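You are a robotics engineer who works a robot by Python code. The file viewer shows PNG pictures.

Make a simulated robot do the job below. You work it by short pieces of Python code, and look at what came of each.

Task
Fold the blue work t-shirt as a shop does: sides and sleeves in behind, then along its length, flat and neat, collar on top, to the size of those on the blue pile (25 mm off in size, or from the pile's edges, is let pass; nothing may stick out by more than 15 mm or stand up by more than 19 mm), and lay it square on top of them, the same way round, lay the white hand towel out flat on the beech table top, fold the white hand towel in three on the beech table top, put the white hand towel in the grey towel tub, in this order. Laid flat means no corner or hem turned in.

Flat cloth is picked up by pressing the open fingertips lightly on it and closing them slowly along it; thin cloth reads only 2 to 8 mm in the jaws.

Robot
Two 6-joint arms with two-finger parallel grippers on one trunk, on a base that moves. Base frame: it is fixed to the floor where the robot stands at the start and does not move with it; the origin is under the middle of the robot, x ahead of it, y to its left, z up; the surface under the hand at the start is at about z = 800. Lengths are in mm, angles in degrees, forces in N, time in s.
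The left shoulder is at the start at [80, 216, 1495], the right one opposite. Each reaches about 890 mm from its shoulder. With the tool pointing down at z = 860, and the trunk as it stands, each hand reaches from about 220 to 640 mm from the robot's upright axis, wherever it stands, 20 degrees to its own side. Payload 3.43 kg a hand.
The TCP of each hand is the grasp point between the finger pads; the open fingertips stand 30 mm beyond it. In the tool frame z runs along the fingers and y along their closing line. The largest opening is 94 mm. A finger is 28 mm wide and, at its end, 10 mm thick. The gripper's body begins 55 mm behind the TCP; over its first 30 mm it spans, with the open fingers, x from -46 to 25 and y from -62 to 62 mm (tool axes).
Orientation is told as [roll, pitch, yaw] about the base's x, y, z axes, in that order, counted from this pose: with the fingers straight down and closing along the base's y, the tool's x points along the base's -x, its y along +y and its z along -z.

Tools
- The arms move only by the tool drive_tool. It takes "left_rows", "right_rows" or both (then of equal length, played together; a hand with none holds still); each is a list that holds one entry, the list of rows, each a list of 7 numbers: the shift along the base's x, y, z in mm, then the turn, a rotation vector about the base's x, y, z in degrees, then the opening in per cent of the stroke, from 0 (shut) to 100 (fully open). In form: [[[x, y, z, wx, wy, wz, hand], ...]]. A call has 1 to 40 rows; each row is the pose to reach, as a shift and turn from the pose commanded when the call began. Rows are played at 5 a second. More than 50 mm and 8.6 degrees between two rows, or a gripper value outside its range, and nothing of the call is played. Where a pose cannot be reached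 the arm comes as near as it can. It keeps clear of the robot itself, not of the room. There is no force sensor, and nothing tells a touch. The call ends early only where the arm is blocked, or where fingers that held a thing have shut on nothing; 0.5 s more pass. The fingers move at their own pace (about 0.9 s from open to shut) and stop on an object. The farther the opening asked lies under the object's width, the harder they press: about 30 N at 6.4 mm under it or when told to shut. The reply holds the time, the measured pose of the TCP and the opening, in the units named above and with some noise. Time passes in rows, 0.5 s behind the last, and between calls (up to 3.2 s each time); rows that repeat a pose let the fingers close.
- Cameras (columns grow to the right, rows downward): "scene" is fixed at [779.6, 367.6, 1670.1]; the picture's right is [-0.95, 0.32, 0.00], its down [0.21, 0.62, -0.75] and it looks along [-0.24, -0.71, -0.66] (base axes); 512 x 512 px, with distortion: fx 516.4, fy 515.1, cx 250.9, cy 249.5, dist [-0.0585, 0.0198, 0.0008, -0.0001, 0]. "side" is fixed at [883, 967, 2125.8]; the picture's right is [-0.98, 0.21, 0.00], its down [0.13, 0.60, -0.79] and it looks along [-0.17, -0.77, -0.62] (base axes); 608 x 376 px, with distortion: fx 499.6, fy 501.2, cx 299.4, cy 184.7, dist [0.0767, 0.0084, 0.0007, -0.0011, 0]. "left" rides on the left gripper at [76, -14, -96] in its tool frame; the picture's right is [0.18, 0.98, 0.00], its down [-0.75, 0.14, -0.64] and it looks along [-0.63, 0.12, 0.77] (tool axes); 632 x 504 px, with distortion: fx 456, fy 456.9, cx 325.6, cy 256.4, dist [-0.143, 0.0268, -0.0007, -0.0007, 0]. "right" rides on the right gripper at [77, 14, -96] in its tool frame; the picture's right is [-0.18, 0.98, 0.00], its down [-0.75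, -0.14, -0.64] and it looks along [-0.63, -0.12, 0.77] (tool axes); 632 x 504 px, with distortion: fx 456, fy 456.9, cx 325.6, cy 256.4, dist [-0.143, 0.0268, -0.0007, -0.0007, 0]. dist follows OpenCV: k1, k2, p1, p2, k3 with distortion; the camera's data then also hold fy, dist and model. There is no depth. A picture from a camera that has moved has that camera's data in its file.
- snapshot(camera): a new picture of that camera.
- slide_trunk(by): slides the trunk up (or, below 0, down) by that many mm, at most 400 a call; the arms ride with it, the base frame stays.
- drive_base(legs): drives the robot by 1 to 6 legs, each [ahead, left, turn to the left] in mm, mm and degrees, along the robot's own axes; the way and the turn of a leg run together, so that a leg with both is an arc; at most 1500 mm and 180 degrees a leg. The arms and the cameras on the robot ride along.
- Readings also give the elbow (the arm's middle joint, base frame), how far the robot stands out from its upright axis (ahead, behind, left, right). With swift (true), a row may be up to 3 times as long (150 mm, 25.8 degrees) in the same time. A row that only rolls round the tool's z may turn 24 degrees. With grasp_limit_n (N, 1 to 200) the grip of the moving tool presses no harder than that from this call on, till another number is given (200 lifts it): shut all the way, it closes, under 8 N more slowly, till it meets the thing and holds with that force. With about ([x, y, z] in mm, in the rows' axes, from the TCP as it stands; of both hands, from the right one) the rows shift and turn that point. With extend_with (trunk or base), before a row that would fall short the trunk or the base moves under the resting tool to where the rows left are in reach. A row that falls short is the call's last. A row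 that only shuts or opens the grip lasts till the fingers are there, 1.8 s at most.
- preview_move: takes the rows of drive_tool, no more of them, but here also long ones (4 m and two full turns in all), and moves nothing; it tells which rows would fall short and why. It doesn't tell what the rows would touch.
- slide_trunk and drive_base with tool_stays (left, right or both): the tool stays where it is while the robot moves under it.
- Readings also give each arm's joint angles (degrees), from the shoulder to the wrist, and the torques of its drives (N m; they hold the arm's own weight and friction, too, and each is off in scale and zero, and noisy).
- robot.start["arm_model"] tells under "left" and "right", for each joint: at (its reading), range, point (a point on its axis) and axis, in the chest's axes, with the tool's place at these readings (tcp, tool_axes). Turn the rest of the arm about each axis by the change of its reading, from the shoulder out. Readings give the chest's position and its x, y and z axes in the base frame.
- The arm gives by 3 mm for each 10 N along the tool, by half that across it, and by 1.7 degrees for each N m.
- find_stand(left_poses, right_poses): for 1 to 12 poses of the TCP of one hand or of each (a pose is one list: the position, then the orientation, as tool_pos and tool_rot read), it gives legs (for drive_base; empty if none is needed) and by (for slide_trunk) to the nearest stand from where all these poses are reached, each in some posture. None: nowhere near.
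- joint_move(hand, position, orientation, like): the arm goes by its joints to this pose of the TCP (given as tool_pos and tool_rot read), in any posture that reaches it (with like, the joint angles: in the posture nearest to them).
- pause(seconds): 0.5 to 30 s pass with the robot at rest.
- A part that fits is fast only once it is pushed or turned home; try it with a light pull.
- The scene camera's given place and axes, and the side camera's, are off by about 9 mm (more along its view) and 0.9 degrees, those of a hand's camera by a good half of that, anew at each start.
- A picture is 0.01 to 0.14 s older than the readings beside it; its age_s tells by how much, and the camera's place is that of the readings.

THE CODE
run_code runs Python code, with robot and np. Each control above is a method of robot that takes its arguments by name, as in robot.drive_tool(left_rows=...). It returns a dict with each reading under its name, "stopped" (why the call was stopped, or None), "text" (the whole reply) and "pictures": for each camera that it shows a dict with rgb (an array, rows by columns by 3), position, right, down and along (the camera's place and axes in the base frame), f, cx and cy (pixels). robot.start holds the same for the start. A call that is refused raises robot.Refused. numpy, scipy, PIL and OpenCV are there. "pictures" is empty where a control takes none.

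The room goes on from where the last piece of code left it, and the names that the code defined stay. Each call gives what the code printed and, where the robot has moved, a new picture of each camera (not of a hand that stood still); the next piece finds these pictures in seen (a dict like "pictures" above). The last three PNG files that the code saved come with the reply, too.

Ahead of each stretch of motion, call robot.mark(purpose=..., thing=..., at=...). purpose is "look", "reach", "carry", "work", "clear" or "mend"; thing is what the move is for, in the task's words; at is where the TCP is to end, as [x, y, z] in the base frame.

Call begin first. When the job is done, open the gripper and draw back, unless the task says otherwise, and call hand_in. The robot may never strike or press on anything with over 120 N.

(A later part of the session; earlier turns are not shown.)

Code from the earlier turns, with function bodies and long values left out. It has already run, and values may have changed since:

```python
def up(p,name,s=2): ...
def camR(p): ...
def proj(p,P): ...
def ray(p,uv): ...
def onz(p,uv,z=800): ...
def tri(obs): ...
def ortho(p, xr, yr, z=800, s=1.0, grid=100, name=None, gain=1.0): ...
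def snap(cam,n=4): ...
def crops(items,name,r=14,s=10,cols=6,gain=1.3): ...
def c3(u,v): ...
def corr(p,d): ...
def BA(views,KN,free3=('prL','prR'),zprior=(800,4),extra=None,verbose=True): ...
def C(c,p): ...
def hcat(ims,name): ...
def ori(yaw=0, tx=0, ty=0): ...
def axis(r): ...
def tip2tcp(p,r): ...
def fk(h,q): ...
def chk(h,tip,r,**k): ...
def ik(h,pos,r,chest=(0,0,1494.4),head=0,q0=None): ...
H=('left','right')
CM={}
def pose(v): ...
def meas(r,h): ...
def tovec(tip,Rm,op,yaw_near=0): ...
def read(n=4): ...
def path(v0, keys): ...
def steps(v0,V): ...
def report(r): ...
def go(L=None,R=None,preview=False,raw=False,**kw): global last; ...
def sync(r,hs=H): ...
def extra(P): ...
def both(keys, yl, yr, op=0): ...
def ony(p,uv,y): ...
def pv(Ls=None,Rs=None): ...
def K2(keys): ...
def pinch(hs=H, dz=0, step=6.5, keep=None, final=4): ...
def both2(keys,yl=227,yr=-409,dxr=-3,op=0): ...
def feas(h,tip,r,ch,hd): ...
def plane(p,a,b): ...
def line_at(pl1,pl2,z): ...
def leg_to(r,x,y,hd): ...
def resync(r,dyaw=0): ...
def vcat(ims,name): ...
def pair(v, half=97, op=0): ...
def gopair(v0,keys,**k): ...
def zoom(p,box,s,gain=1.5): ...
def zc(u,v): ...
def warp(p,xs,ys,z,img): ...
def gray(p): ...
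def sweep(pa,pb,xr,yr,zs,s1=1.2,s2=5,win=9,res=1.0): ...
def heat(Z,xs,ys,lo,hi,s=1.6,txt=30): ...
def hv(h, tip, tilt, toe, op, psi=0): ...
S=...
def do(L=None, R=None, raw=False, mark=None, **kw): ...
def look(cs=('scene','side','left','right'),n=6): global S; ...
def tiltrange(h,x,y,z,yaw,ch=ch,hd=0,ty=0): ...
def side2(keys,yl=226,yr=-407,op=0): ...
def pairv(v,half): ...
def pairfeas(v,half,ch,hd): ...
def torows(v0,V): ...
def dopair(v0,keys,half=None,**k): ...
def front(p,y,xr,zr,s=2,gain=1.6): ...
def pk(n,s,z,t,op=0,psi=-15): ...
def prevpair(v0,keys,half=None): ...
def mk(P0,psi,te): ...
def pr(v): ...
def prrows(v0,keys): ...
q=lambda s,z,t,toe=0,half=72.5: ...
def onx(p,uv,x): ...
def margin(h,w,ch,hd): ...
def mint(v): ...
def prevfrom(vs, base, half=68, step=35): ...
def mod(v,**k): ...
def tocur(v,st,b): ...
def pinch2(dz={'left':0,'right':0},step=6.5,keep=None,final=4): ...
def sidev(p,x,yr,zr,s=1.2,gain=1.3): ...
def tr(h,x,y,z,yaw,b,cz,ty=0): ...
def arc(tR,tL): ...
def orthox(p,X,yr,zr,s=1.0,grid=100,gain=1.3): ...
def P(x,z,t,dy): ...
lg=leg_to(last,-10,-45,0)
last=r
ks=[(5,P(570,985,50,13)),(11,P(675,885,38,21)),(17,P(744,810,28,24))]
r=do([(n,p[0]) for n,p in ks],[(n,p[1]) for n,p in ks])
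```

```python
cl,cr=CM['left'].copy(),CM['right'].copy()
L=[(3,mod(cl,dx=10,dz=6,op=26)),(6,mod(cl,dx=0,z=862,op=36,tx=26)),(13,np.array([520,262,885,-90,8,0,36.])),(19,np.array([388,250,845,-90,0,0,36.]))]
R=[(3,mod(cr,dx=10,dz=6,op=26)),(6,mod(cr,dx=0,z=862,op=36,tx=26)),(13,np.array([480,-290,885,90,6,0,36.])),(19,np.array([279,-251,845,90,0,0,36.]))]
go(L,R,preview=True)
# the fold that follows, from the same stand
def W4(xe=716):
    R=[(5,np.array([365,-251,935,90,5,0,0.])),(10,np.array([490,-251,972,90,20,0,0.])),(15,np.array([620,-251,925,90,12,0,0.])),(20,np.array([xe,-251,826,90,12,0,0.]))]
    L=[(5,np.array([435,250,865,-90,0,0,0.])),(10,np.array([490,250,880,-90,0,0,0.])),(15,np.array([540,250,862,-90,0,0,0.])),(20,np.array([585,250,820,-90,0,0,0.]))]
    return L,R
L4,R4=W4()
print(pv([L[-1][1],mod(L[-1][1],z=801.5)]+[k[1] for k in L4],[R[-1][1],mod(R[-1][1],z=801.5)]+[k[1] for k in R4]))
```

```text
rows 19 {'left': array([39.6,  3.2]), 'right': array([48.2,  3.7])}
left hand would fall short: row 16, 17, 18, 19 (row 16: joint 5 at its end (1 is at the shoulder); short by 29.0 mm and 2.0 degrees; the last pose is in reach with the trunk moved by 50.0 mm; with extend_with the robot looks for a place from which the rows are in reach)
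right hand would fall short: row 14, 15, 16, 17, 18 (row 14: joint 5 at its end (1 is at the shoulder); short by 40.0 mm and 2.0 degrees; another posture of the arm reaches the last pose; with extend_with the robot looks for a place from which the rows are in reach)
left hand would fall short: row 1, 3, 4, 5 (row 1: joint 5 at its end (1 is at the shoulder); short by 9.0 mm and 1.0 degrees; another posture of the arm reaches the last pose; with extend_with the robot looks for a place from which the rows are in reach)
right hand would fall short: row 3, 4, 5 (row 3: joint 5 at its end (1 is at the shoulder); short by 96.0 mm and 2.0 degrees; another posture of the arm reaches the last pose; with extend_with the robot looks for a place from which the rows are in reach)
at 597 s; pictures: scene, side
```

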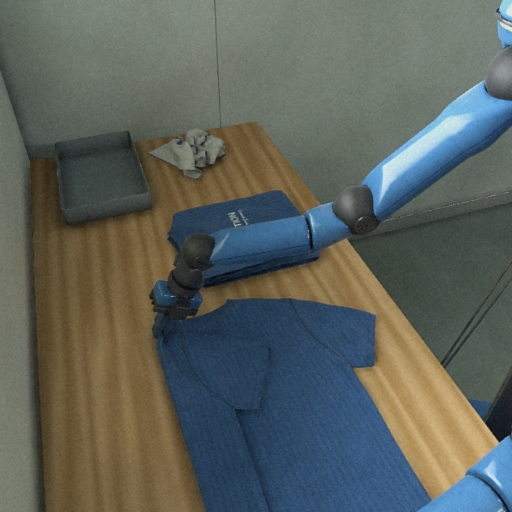

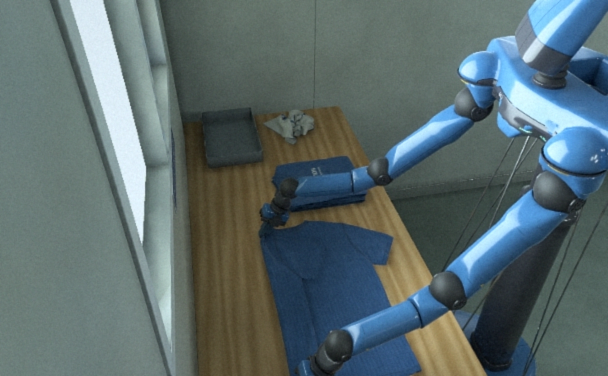

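```python
poses=[('right',279,-251,802,90),('right',279,-251,845,90),('right',365,-251,935,90),('right',490,-251,972,90),('right',620,-251,925,90),('right',716,-251,826,90),('left',388,250,802,-90),('left',388,250,845,-90),('left',490,250,880,-90),('left',585,250,820,-90)]
for b in [(-16,-43,0),(-5,-43,15),(-5,-30,0)]:
  for cz in (1370,1394,1420,1448):
    print(b,cz,[tr(h,X,Y,Z,yw,b,cz) for h,X,Y,Z,yw in poses])
```

```text
(-16, -43, 0) 1370 [(-10, 90), (-5, 90), (15, 90), (20, 90), (-20, 90), (15, 85), (-15, 90), (-5, 90), (0, 90), (-15, 90)]
(-16, -43, 0) 1394 [(-15, 90), (-10, 90), (10, 90), (15, 90), (-15, 90), (20, 80), (-20, 90), (-10, 90), (-10, 90), (-10, 90)]
(-16, -43, 0) 1420 [(-25, 90), (-15, 90), (5, 90), (10, 90), (-15, 90), (25, 70), (-30, 90), (-15, 90), (-20, 90), (-10, 90)]
(-16, -43, 0) 1448 [(-30, 90), (-20, 90), (0, 90), (0, 90), (-10, 90), (30, 60), (-30, 90), (-30, 90), (-30, 90), (-5, 85)]
(-5, -43, 15) 1370 [(-15, 90), (-5, 90), (10, 90), (20, 90), (0, 90), (0, 90), (-20, 90), (-5, 90), (-10, 90), (-5, 90)]
(-5, -43, 15) 1394 [(-20, 90), (-10, 90), (10, 90), (15, 90), (-5, 90), (0, 90), (-30, 90), (-10, 90), (-30, 90), (0, 90)]
(-5, -43, 15) 1420 [(-25, 90), (-15, 90), (5, 90), (10, 90), (-30, 90), (5, 85), (-30, 90), (-20, 90), (-25, 90), (0, 85)]
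(-5, -43, 15) 1448 [(-30, 90), (-20, 90), (0, 90), (5, 90), (-25, 90), (10, 75), (-30, 90), (-30, 90), (-25, 90), (5, 80)]
(-5, -30, 0) 1370 [(-15, 90), (-5, 90), (15, 90), (20, 90), (-20, 90), (10, 90), (-15, 90), (-5, 90), (0, 90), (-20, 90)]
(-5, -30, 0) 1394 [(-20, 90), (-10, 90), (10, 90), (15, 90), (-20, 90), (15, 80), (-20, 90), (-10, 90), (-5, 90), (-15, 90)]
(-5, -30, 0) 1420 [(-25, 90), (-15, 90), (5, 90), (10, 90), (-15, 90), (20, 75), (-30, 90), (-15, 90), (-15, 90), (-10, 90)]
(-5, -30, 0) 1448 [(-30, 90), (-20, 90), (0, 90), (5, 90), (-15, 90), (25, 65), (-30, 90), (-25, 90), (-30, 90), (-5, 85)]
at 597 s; pictures: none, as the robot has not moved
```

```python
cl,cr=CM['left'].copy(),CM['right'].copy()
L=[(3,mod(cl,dx=10,dz=7,op=26)),(5,mod(cl,dx=8,z=832,op=36,tx=27))]
R=[(3,mod(cr,dx=10,dz=7,op=26)),(5,mod(cr,dx=8,z=832,op=36,tx=27))]
r=do(L,R,mark=('reach','blue work t-shirt (near sleeve and hem corner)',[279,-251,832]))
if r is not None:
    r=robot.slide_trunk(by=66); last=r; resync(r,0)
    L=[(7,np.array([545,262,892,-90,10,0,36.])),(13,np.array([388,250,845,-90,0,0,36.]))]
    R=[(7,np.array([500,-295,892,90,10,0,36.])),(13,np.array([279,-251,845,90,0,0,36.]))]
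    L=[(n+(1 if n==7 else 2),v) for n,v in L]; R=[(n+(1 if n==7 else 2),v) for n,v in R]
    r=do(L,R)
if r is not None:
    look()
    a=ortho(S['right'],(220,380),(-320,-160),z=803,s=4,grid=20,gain=1.2)
    b=ortho(S['left'],(330,490),(150,310),z=803,s=4,grid=20,gain=1.1)
    hcat([b,a],'a.png')
    a=ortho(S['scene'],(200,850),(-500,350),z=805,s=1.3,name='b.png',gain=1.4)
    a=ortho(S['side'],(200,850),(-500,350),z=805,s=1.3,name='c.png',gain=1.4)
```

```text
rows 5 {'left': array([8.6, 0.5]), 'right': array([8.6, 0.5])}
every row is in reach
t 598.9 stopped None chest [-13.4, -42.7, 1334.3] base [-16.1, -42.7, 0.2]
left is [751.9 278.6 831.8 -89.8  27.1   0.2  35.5] err [-0.1  0.6 -0.2  0.2  0.1  0.2] 
   q [10.1, 42.6, 0.0, 44.8, 5.2, -60.7, -101.6] tq [-2.05, 24.18, 1.07, 7.32, 0.08, 0.34, 0.15]
right is [ 751.4 -355.3  831.5   90.1   27.     0.1   36. ] err [-0.6 -0.3 -0.5  0.1 -0.   0.1] 
   q [9.8, 42.0, 0.0, 45.9, 5.1, -61.3, -101.0] tq [-0.58, 27.97, 0.2, 6.4, 0.14, 0.37, -0.13]
{'left': array([751.9, 279.1, 897.4, -89.8,  27.1,   0.2,  36. ]), 'right': array([ 751.9, -355.7,  897.3,   90.1,   27. ,    0.1,   36. ])}
rows 15 {'left': array([33. ,  2.8]), 'right': array([42.7,  2.8])}
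every row is in reach
t 603.7 stopped None chest [-13.2, -42.7, 1399.9] base [-16.0, -42.7, 0.2]
left is [387.3 249.3 844.9 -89.9  -0.1  -0.1  35.5] err [-0.7 -0.7 -0.1  0.1 -0.1 -0.1] 
   q [13.3, -3.6, 0.0, 108.2, 0.1, -104.7, -103.3] tq [-2.07, 10.78, 1.1, 6.54, 0.01, -0.1, 0.14]
right is [ 278.4 -251.   845.4   89.9    0.2    0.1   36. ] err [-0.6 -0.   0.4 -0.1  0.2  0.1] 
   q [-1.7, -23.1, 0.0, 124.8, 0.1, -101.5, -88.0] tq [-0.97, 2.14, 0.35, 5.46, 0.1, 0.05, -0.09]
at 604 s; pictures: scene, right, left, side, a.png, b.png, c.png
```

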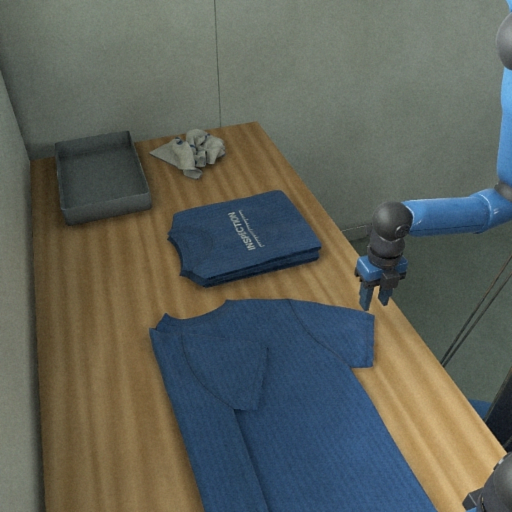

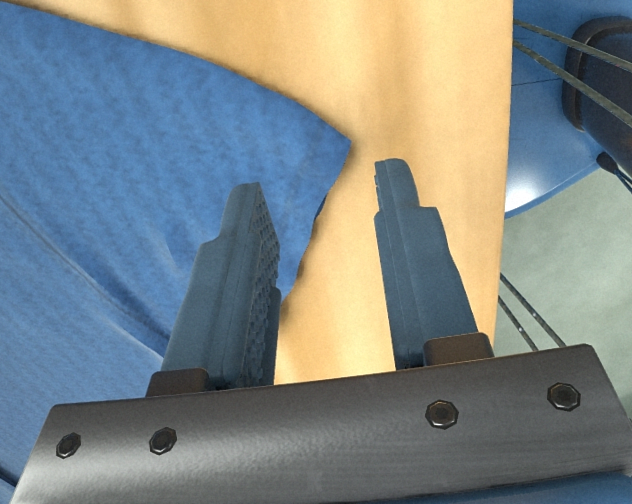

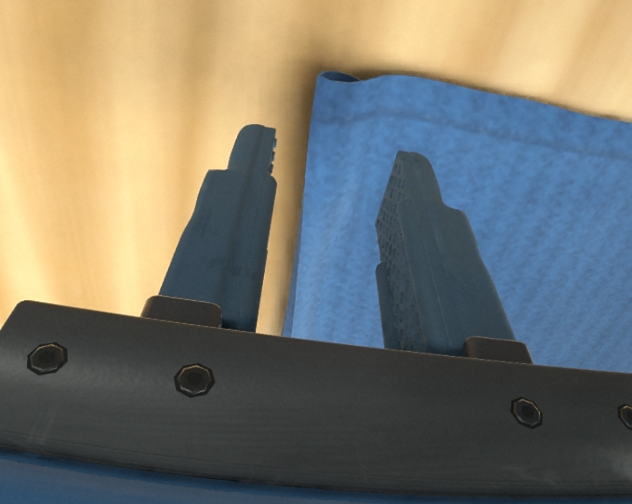

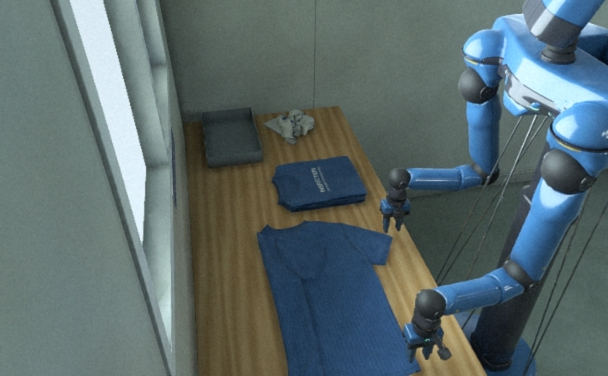

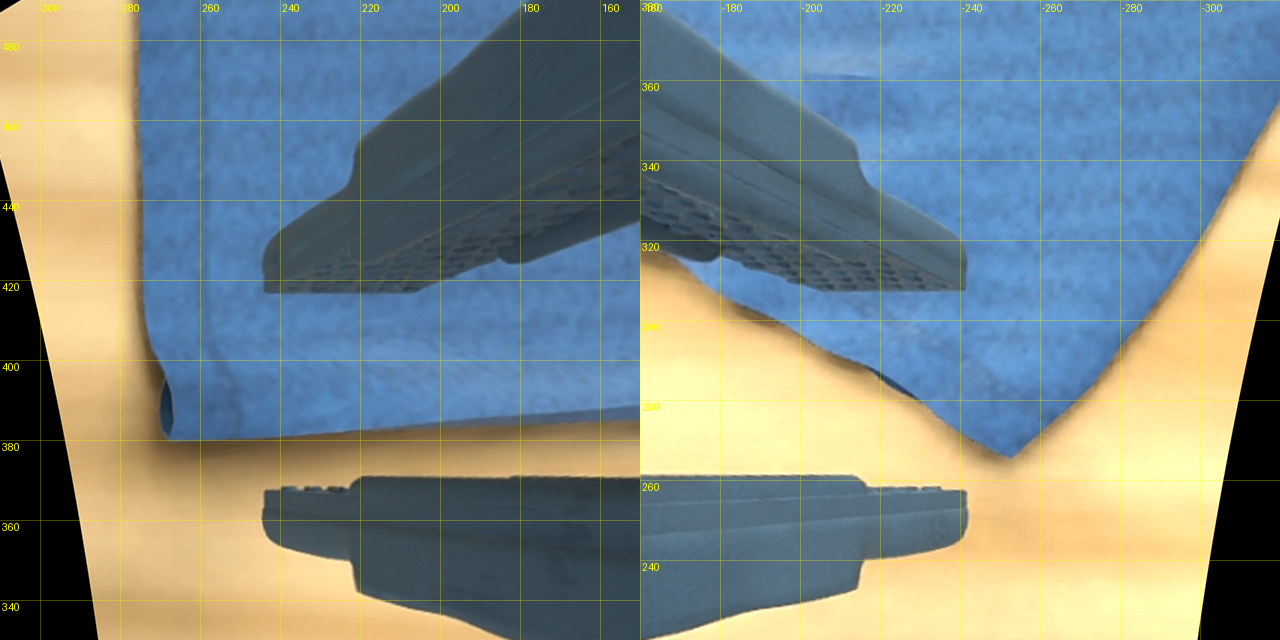

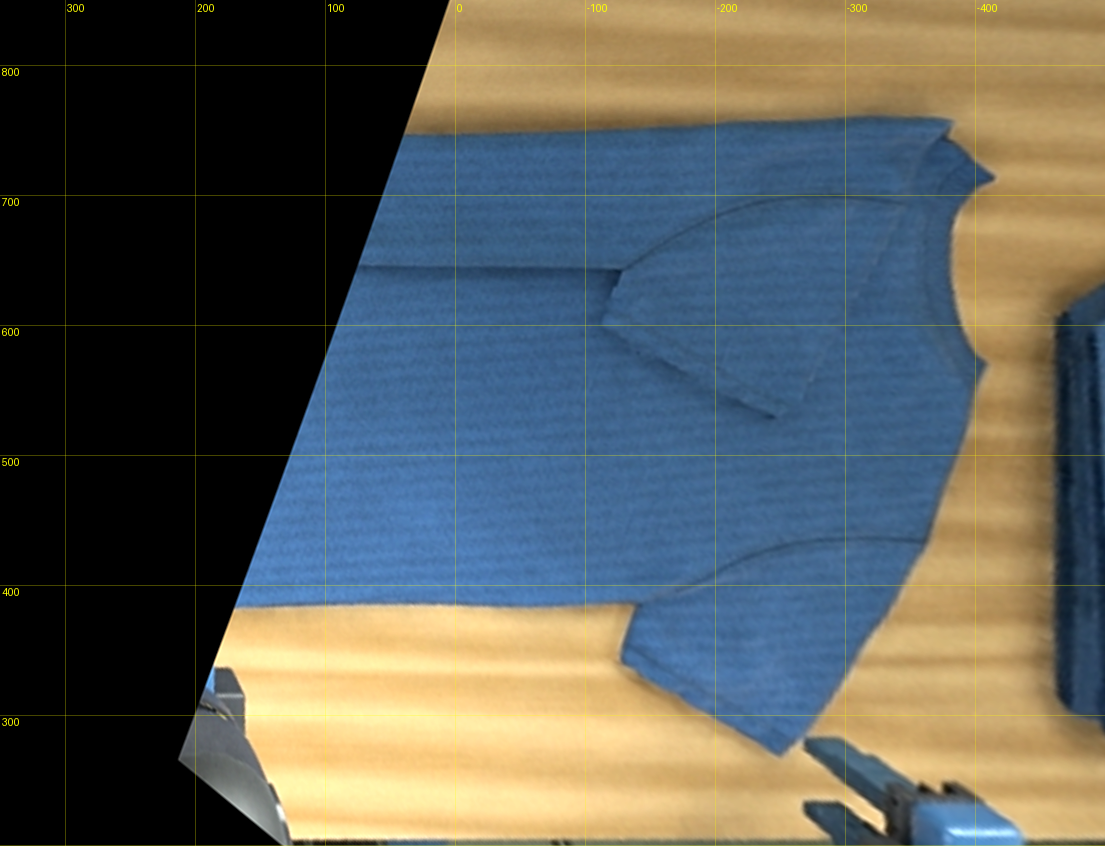

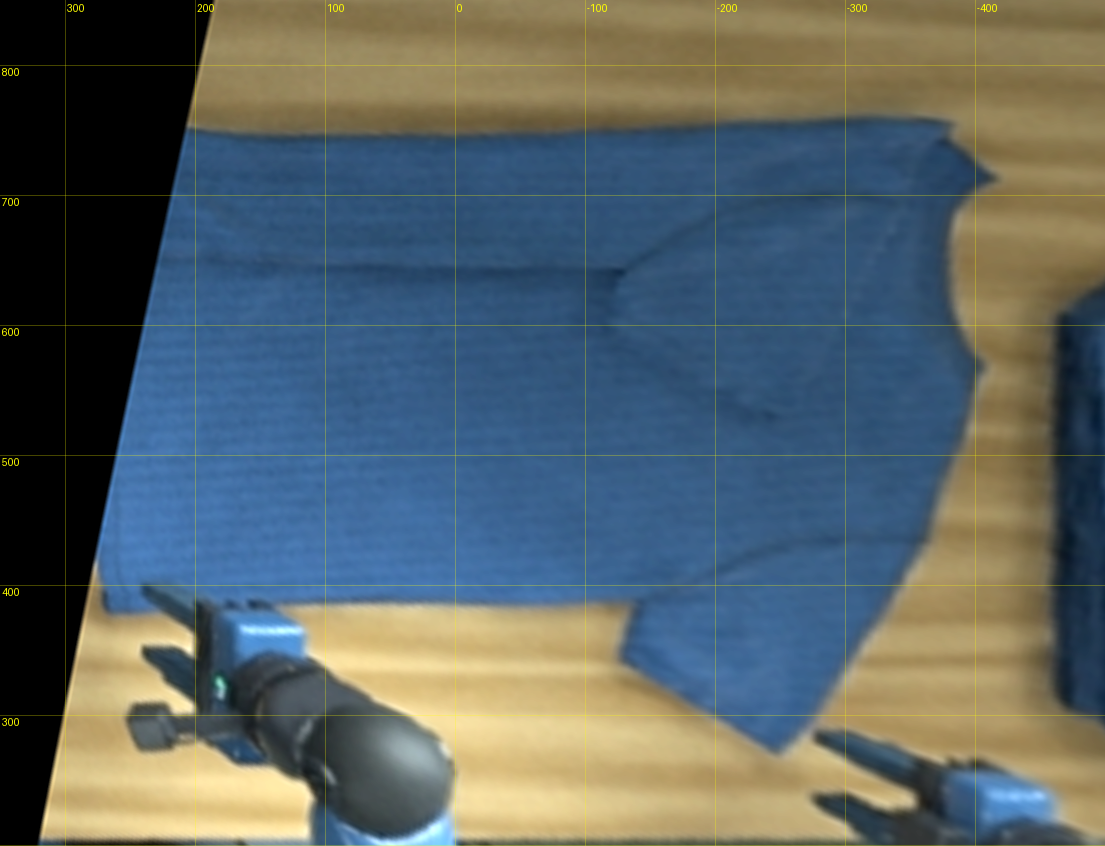

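```python
L=[(4,np.array([392,254,801.5,-90,0,0,36.]))]
R=[(4,np.array([280,-251,801.5,90,0,0,36.]))]
do(L,R)
pinch2({'left':0,'right':0},keep={'left':(0.85,0),'right':(0.85,0)})
def W4(xe=680,te=16):
    R=[(5,np.array([372,-251,922,90,8,0,0.])),(10,np.array([486,-251,958,90,14,0,0.])),(15,np.array([602,-251,915,90,12,0,0.])),(20,np.array([xe,-251,826,90,te,0,0.]))]
    L=[(5,np.array([438,254,858,-90,-3,0,0.])),(10,np.array([484,254,872,-90,-6,0,0.])),(15,np.array([530,254,857,-90,-9,0,0.])),(20,np.array([564,254,818,-90,-10,0,0.]))]
    return L,R
for te in (6,10,14):
    go(*W4(680,te),preview=True)
```

```text
rows 4 {'left': array([15.1,  0. ]), 'right': array([15.,  0.])}
every row is in reach
t 604.8 stopped None chest [-14.0, -42.8, 1400.0] base [-16.0, -42.7, 0.2]
left is [391.6 253.1 803.1 -90.    0.   -0.1  35.5] err [-0.4 -0.9  1.6  0.   0.  -0.1] 
   q [13.8, -3.3, 0.0, 100.3, 0.2, -97.0, -103.9] tq [-1.52, 9.41, 1.11, 5.86, -0.07, -0.11, 0.1]
right is [ 279.3 -251.   802.8   89.9    0.3    0.1   36. ] err [-0.7 -0.   1.3 -0.1  0.3  0.1] 
   q [-1.7, -23.0, 0.0, 117.1, 0.1, -93.9, -88.1] tq [-0.99, 1.11, 0.2, 5.18, -0.07, 0.0, -0.06]
t 611.3 stopped None chest [-14.2, -43.0, 1399.9] base [-16.1, -42.7, 0.2]
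left is [404.1 253.4 802.8 -89.9  -0.1  -0.2   2.9] err [-1.5 -0.6  1.3  0.1 -0.1 -0.2] 
   q [13.3, -1.3, 0.0, 98.1, 0.1, -96.9, -103.4] tq [-1.79, 10.55, 1.19, 5.61, 0.09, 0.16, 0.1]
right is [ 292.5 -250.7  802.7   89.9    0.2   -0.2    3.1] err [-1.1  0.3  1.2 -0.1  0.2 -0.2] 
   q [-2.0, -20.8, 0.0, 115.6, -0.2, -94.6, -87.8] tq [-1.03, 1.88, 0.3, 4.83, 0.11, 0.16, -0.07]
rows 20 {'left': array([17.6,  0.8]), 'right': array([37.4,  2.1])}
every row is in reach
rows 20 {'left': array([17.6,  0.8]), 'right': array([37.4,  2.1])}
every row is in reach
rows 20 {'left': array([17.6,  0.8]), 'right': array([37.4,  2.1])}
every row is in reach
at 611 s; pictures: scene, right, left, side
```

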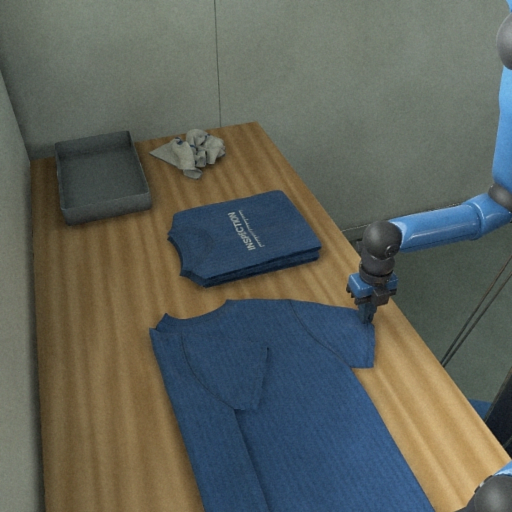

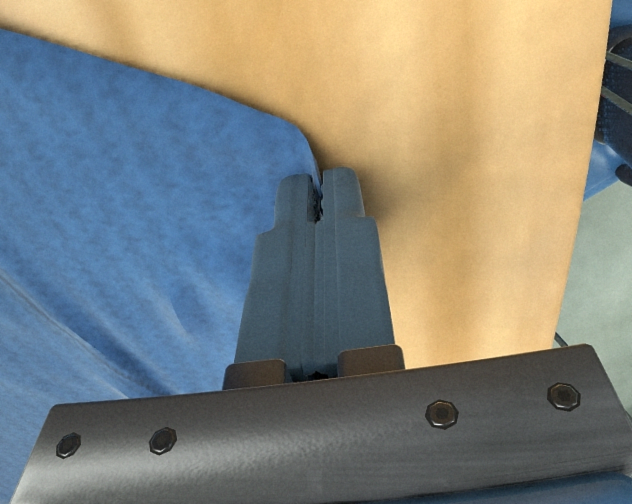

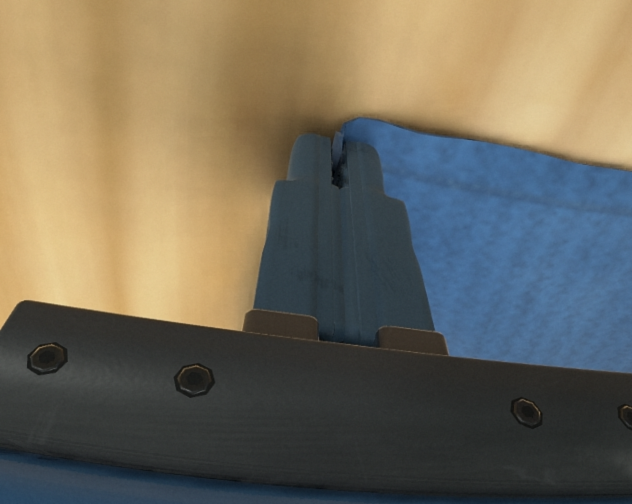

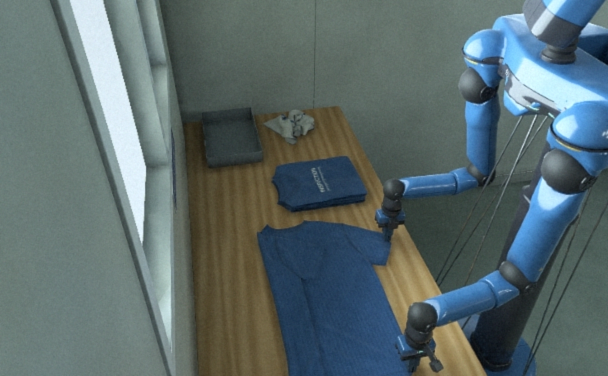

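```python
L,R=W4(677,6); L[-1][1][0]=562
r=do(L,R,mark=('work','blue work t-shirt (near side and sleeve)',[677,-251,856]))
look()
a=ortho(S['scene'],(400,850),(-500,350),z=810,s=1.5,grid=50,name='b.png',gain=1.4)
a=ortho(S['side'],(400,850),(-500,350),z=810,s=1.5,grid=50,name='c.png',gain=1.4)
```

```text
rows 20 {'left': array([17.6,  0.8]), 'right': array([37.4,  2.1])}
every row is in reach
t 615.9 stopped None chest [-13.6, -42.8, 1399.9] base [-16.1, -42.7, 0.2]
left is [561.4 253.6 818.4 -89.9 -10.1  -0.2   2.9] err [-0.6 -0.4  0.4  0.1 -0.1 -0.2] 
   q [8.5, 33.4, 0.0, 51.0, -1.3, -94.4, -98.6] tq [-1.78, 21.81, 1.03, 6.19, 0.0, -0.19, 0.15]
right is [ 676.1 -250.9  826.8   89.9    6.    -0.1    3.1] err [-0.9  0.1  0.8 -0.1 -0.  -0.1] 
   q [-0.6, 45.9, 0.0, 29.9, -0.2, -69.8, -89.1] tq [-0.68, 28.39, 0.49, 5.06, -0.07, 0.18, -0.09]
at 616 s; pictures: scene, right, left, side, b.png, c.png
```

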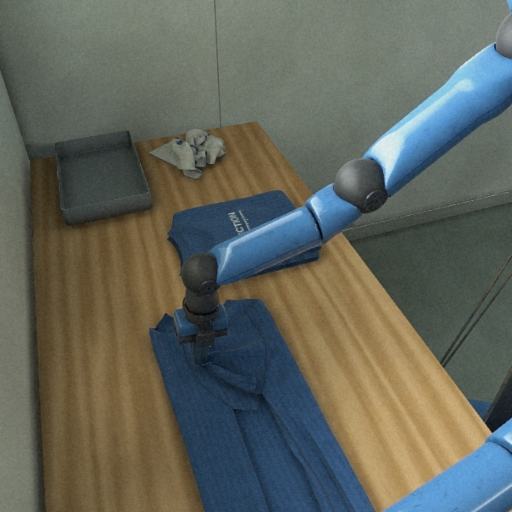

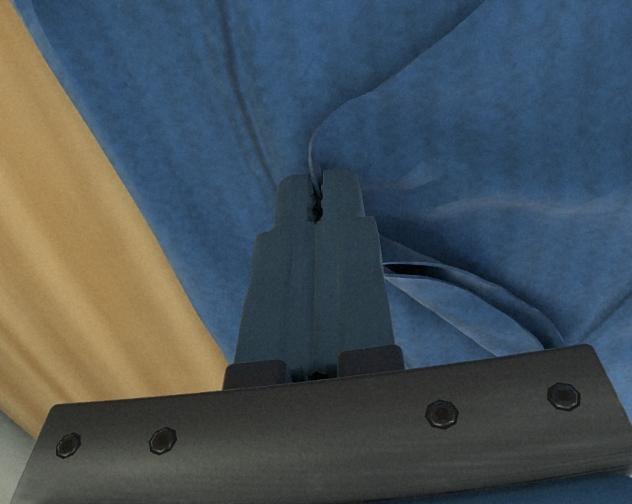

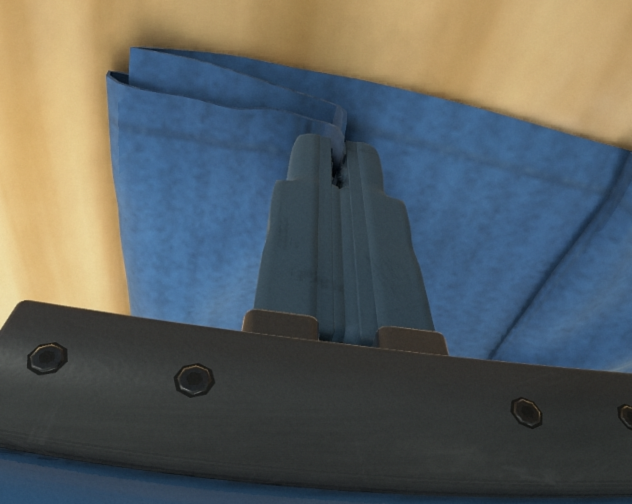

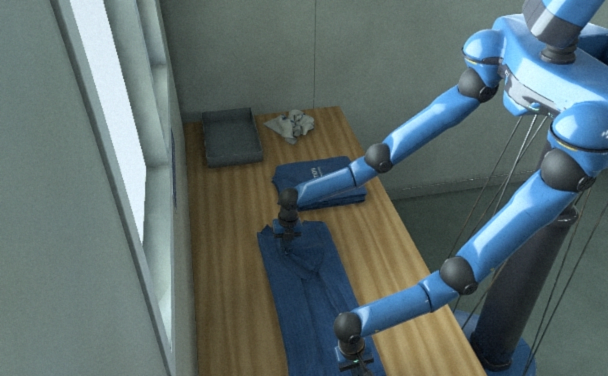

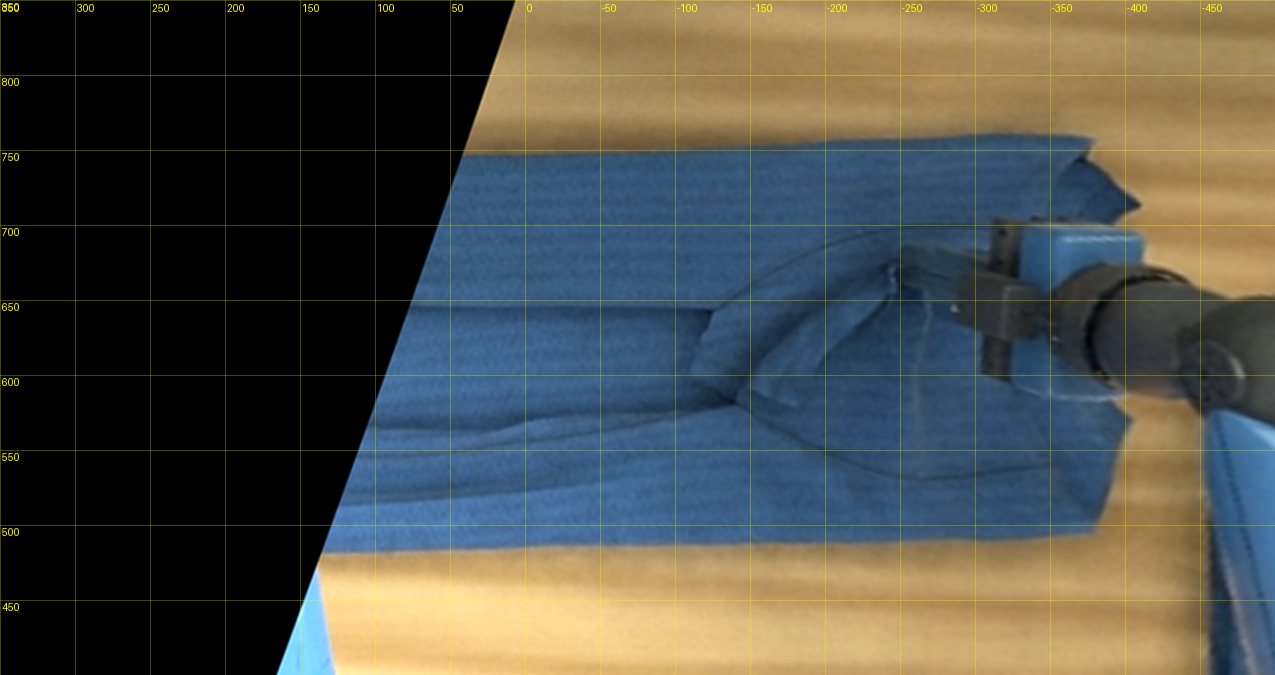

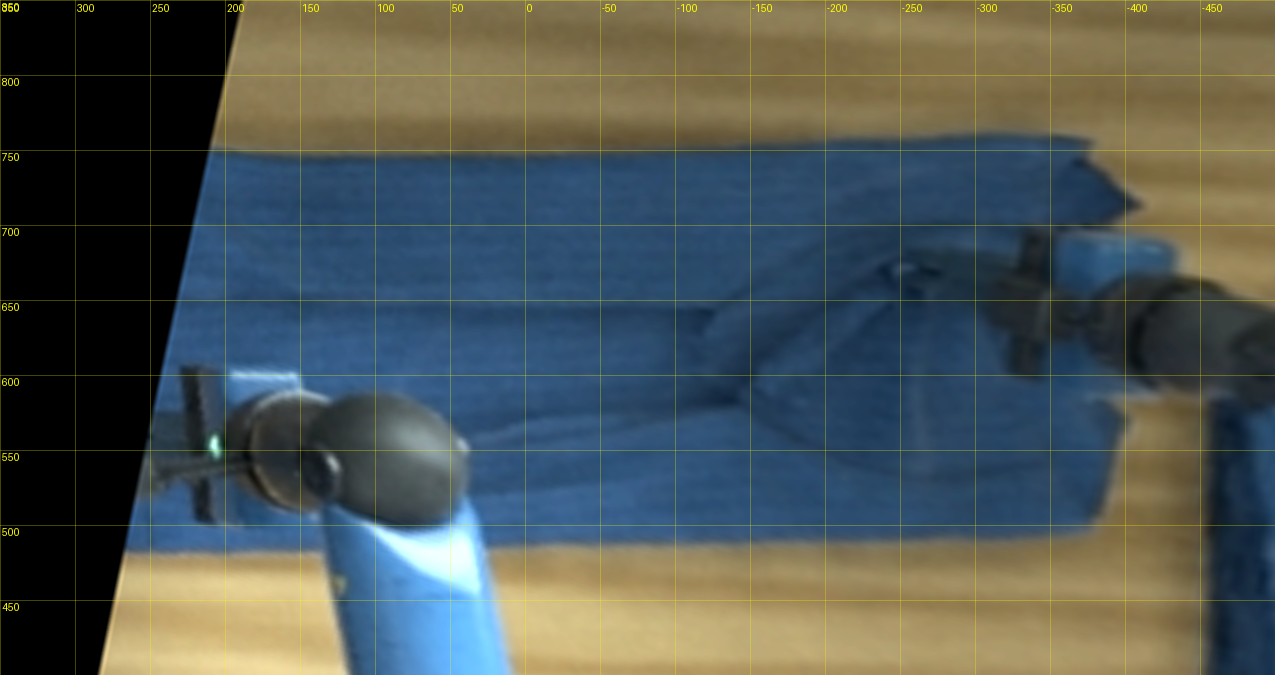

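```python
hcat([zoom(S['scene'],(170,330,300,440),6,2.0),zoom(S['side'],(265,230,340,300),8,2.0)],'a.png')
hcat([zoom(S['right'],(300,150,632,400),3,1.8)],'b.png')
hcat([ortho(S['left'],(460,680),(150,310),z=806,s=3,grid=20,gain=1.3)],'c.png')
```

```text
at 616 s; pictures: a.png, b.png, c.png
```

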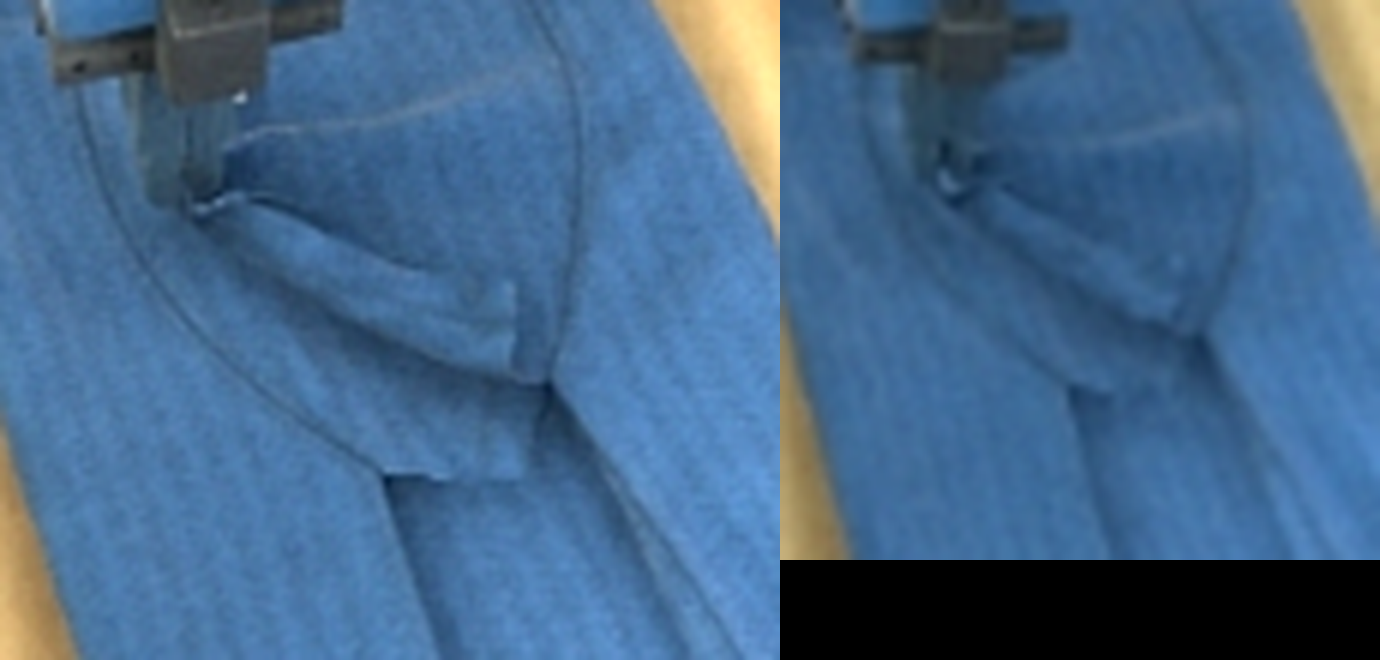

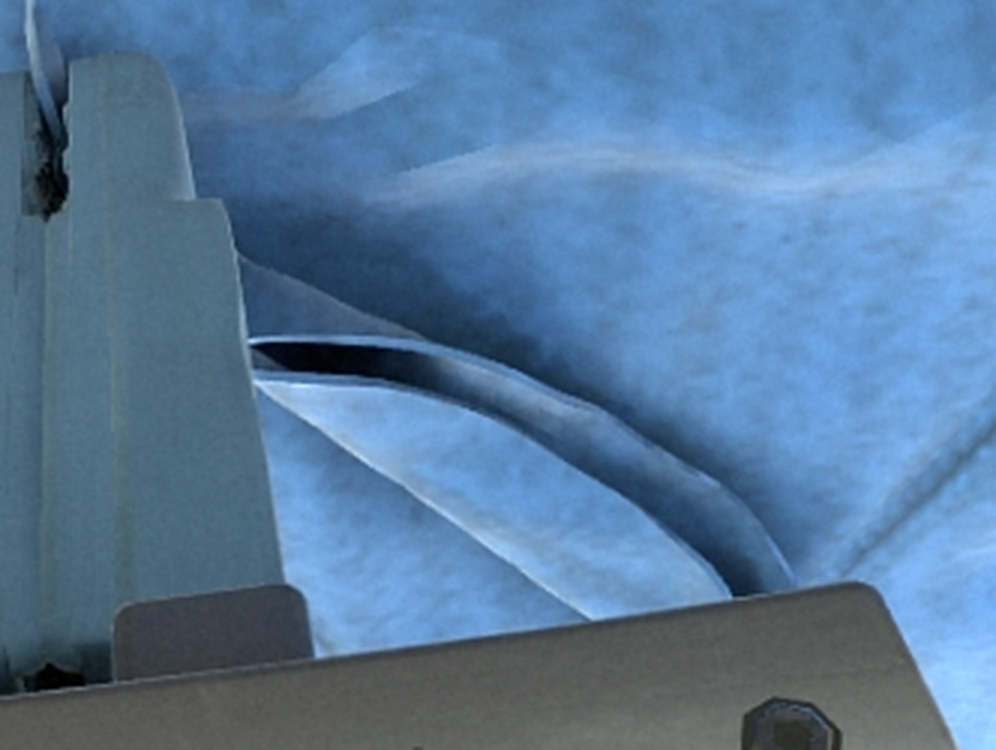

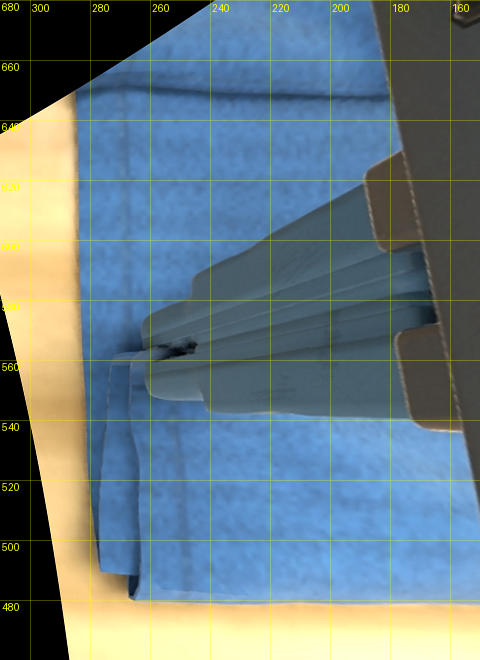

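```python
cl,cr=CM['left'].copy(),CM['right'].copy()
L=[(2,mod(cl,dx=9,z=815)),(5,mod(cl,dx=22,z=819,op=30)),(9,mod(cl,dx=10,dy=8,z=870,op=40,tx=0))]
R=[(2,mod(cr,dx=2,dy=2,z=820)),(5,mod(cr,dx=15,dy=3,z=823,op=30,tx=8)),(9,mod(cr,dx=-10,dy=25,z=880,op=30))]
r=do(L,R,mark=('clear','blue work t-shirt',[667,-226,910]))
look()
hcat([zoom(S['scene'],(170,330,300,440),6,2.0),zoom(S['side'],(265,230,340,300),8,2.0)],'a.png')
a=ortho(S['scene'],(400,850),(-500,350),z=810,s=1.5,grid=50,name='b.png',gain=1.4)
```

```text
rows 9 {'left': array([18.8,  3.4]), 'right': array([22.5,  1. ])}
every row is in reach
t 618.5 stopped None chest [-13.1, -42.9, 1400.1] base [-16.0, -42.7, 0.2]
left is [571.1 261.4 870.5 -90.   -0.2  -0.   40.3] err [-0.9 -0.6  0.5  0.  -0.2 -0. ] 
   q [9.8, 26.3, 0.0, 72.8, 0.0, -99.3, -99.9] tq [-1.97, 20.47, 1.14, 6.53, -0.02, -0.06, 0.11]
right is [ 666.2 -226.3  880.7   89.8    6.2   -0.1   29.6] err [-0.8 -0.3  0.7 -0.2  0.2 -0.1] 
   q [-3.1, 38.8, 0.0, 53.1, -0.4, -85.7, -86.6] tq [-0.5, 26.71, 0.24, 5.4, 0.05, 0.1, -0.17]
at 618 s; pictures: scene, right, left, side, a.png, b.png
```

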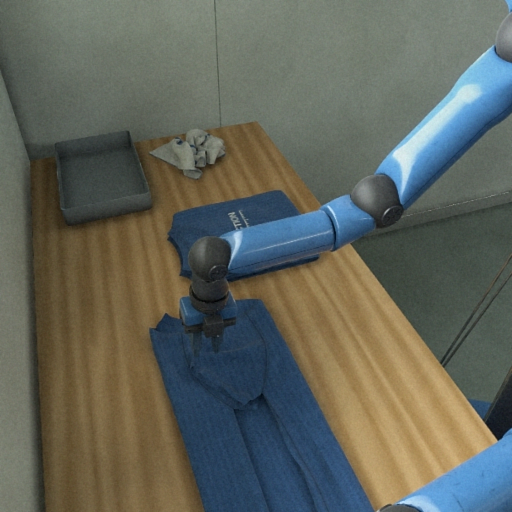

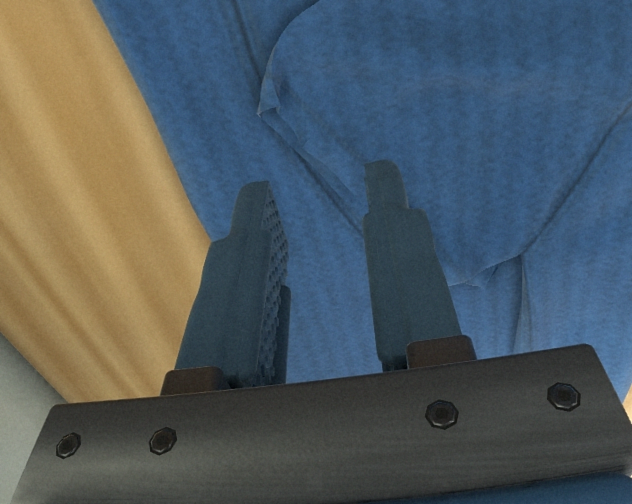

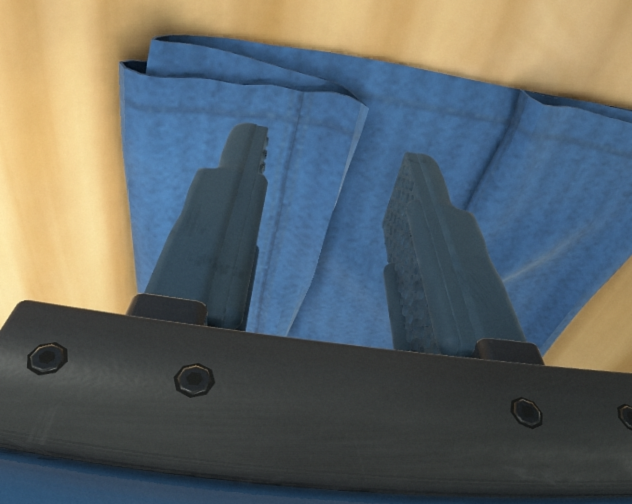

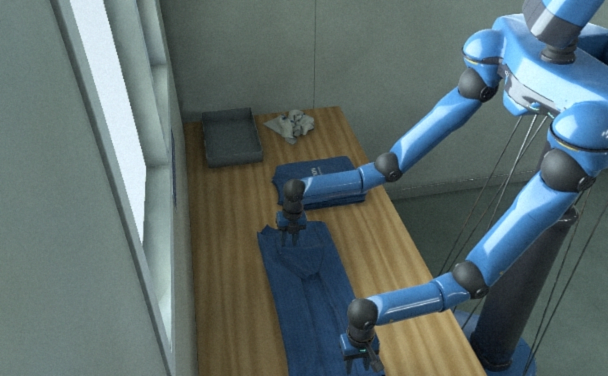

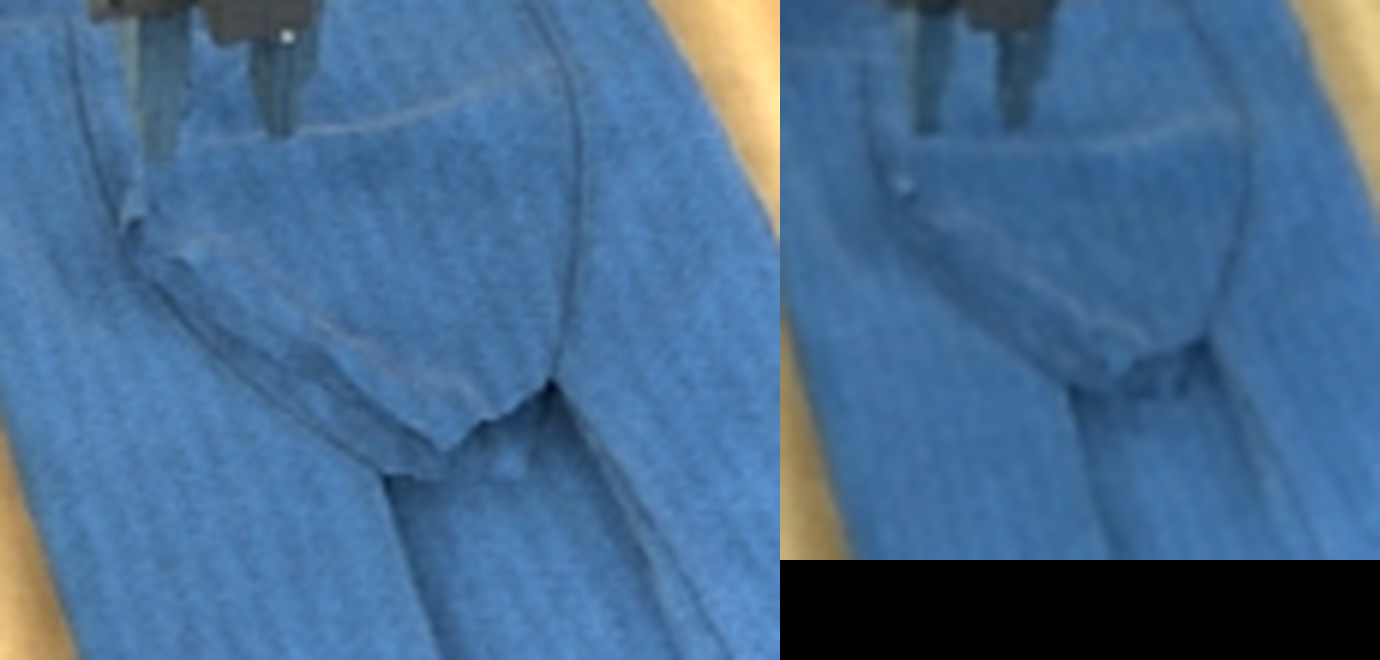

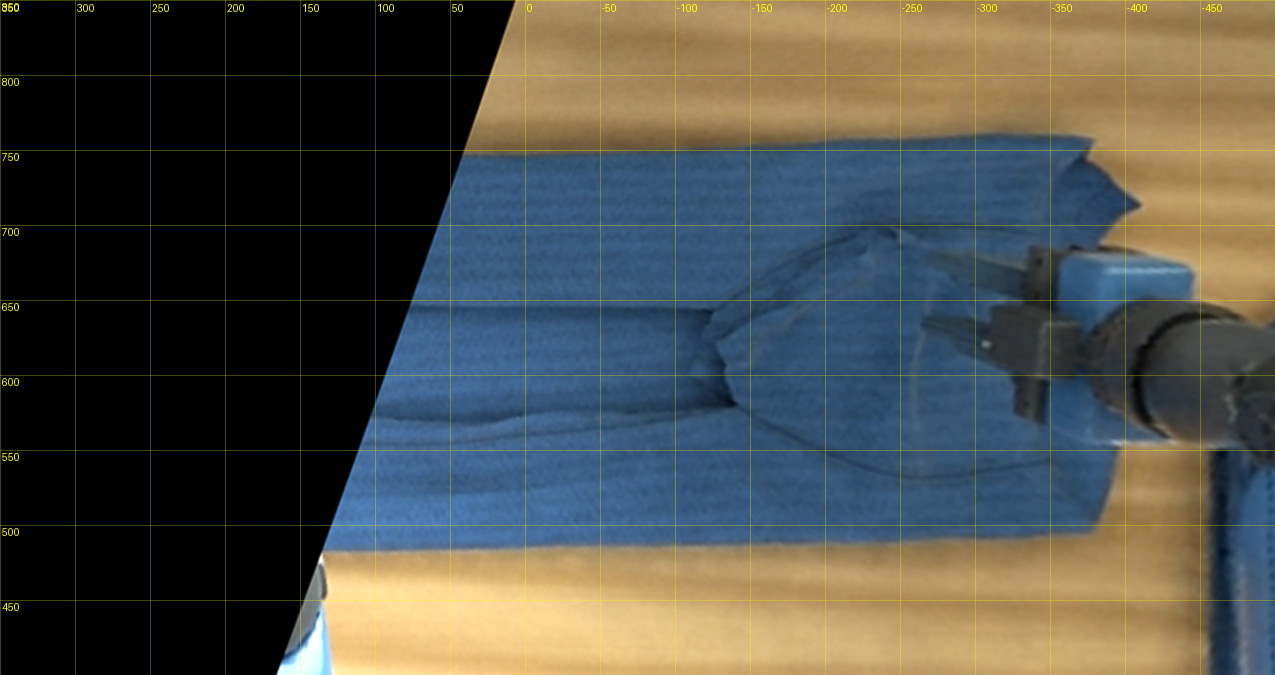

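```python
import time
def geo(h,tip,yaw,tx,ty,b,cz):
    # quick planar check: wrist distance, wrist bend
    r=ori(yaw,tx,ty); ax=axis(r); w=np.array(tip,float)-235*ax
    sg=1 if h=='left' else -1; c,s=np.cos(np.radians(b[2])),np.sin(np.radians(b[2]))
    sh=np.array([b[0]+2+79.7*c-sg*215.7*s,b[1]+79.7*s+sg*215.7*c,cz])
    dv=w-sh; hz=np.hypot(dv[0],dv[1]); D_=np.linalg.norm(dv); a,bb=LA,LB
    if D_>=a+bb-1: return D_,999,0
    el=np.pi-np.arccos((a*a+bb*bb-D_*D_)/(2*a*bb)); be=np.arccos((bb*bb+D_*D_-a*a)/(2*bb*D_))
    e=np.arctan2(dv[2],hz)+be; u=dv[:2]/hz; f=np.array([u[0]*np.cos(e),u[1]*np.cos(e),np.sin(e)])
    return D_,np.degrees(np.arccos(f@ax)),np.degrees(el)
am=robot.start['arm_model']['left']; pt=np.array(am['point'])
LA=np.linalg.norm(pt[3]-pt[1]); LB=np.linalg.norm(pt[5]-pt[3]); print(LA,LB,np.linalg.norm(np.array(am['tcp'])-pt[5]))
b0=last['robot x, y, heading']
for h in H: print(geo(h,CM[h][:3],*CM[h][3:6],b0,1400),last[h+'_joint angles'])
```

```text
364.3315248506503 319.6982639927843 205.00004878048202
(np.float64(593.2958451706062), np.float64(92.25155408330468), np.float64(59.835321281357785)) [9.8, 26.3, 0.0, 72.8, 0.0, -99.3, -99.9]
(np.float64(644.0101003528591), np.float64(78.69668168794715), np.float64(39.47956424469675)) [-3.1, 38.8, 0.0, 53.1, -0.4, -85.7, -86.6]
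at 618 s; pictures: none, as the robot has not moved
```

```python
TG=[(tx,ty) for tx in range(-20,41,5) for ty in range(-40,51,5)]
def need(h,tip,yaw,b,cz,wx=1.0,wy=0.35):
    best=None
    for tx,ty in sorted(TG,key=lambda t:np.hypot(wx*t[0],wy*t[1])):
        D_,bend,el=geo(h,tip,yaw,tx,ty,b,cz)
        if D_<668 and bend<104 and el<130: return np.hypot(wx*tx,wy*ty),(tx,ty)
    return 99,None
A=[('left',(527,262,802),0,2.5),('right',(707,262,802),180,2.5),('left',(527,110,955),0,1),('right',(707,110,955),180,1),('left',(527,-52,1115),0,1),('right',(707,-52,1115),180,1)]
B=[('left',(527,-52,1115),0,1),('right',(707,-52,1115),180,1),('left',(527,-200,965),0,1),('right',(707,-200,965),180,1),('left',(525,-365,802),0,2.5),('right',(730,-365,802),180,2.5)]
for nm,PS,ys in (('A',A,range(-50,201,40)),('B',B,range(-480,-180,40))):
    res=[]
    for by in ys:
        for hd in (10,20,30,38):
            for cz in (1340,1370,1400,1440):
                o=[need(h,t,yw,(-5,by,hd),cz,wy=0.35 if t[2]>810 else 1) for h,t,yw,w in PS]
                res.append((max(a[0]*p[3] for a,p in zip(o,PS))+0.1*sum(a[0] for a in o),by,hd,cz,[a[1] for a in o]))
    res.sort(key=lambda t:t[0]); print(nm)
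    for t in res[:8]: print(np.round(t[0],1),t[1:])
```

```text
A
30.3 (190, 30, 1400, [(10, 0), (5, 0), (0, -10), (0, 0), (5, -25), (20, -40)])
32.2 (190, 20, 1370, [(0, 0), (10, 0), (0, 0), (0, 0), (5, -10), (25, -35)])
32.3 (150, 30, 1400, [(5, -5), (10, 0), (0, 0), (0, 0), (5, -15), (25, -30)])
33.0 (190, 30, 1370, [(5, 0), (0, 0), (0, -5), (5, 15), (5, -25), (25, -35)])
33.5 (190, 20, 1340, [(0, 0), (5, 0), (0, 0), (5, 20), (5, -10), (25, -40)])
33.8 (150, 30, 1370, [(0, -5), (5, 0), (0, 0), (5, 10), (0, -20), (25, -40)])
35.7 (190, 38, 1370, [(10, -5), (0, 0), (5, -10), (10, 5), (10, -30), (25, -40)])
37.5 (110, 30, 1370, [(0, 0), (10, 0), (0, 0), (5, 0), (0, -10), (30, -35)])
B
19.1 (-480, 38, 1340, [(10, 35), (5, 30), (0, 0), (0, 0), (5, 0), (0, 0)])
22.0 (-440, 38, 1340, [(5, 50), (5, 15), (5, 0), (0, 0), (5, -5), (0, 0)])
23.7 (-440, 30, 1370, [(10, 45), (5, 30), (5, 0), (0, 10), (5, 0), (5, 5)])
23.8 (-480, 30, 1340, [(5, 50), (10, 35), (10, 5), (0, 15), (0, 0), (5, 5)])
24.7 (-400, 30, 1370, [(10, 50), (5, 20), (5, 0), (0, 0), (5, -5), (5, 0)])
25.1 (-440, 30, 1340, [(10, 50), (5, 30), (10, 15), (0, 5), (0, 0), (0, 5)])
27.8 (-400, 30, 1340, [(15, 50), (5, 20), (10, -10), (0, 0), (0, -5), (0, 0)])
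28.3 (-440, 38, 1370, [(10, 35), (5, 15), (0, 0), (0, 0), (10, 0), (0, 0)])
at 618 s; pictures: none, as the robot has not moved
```

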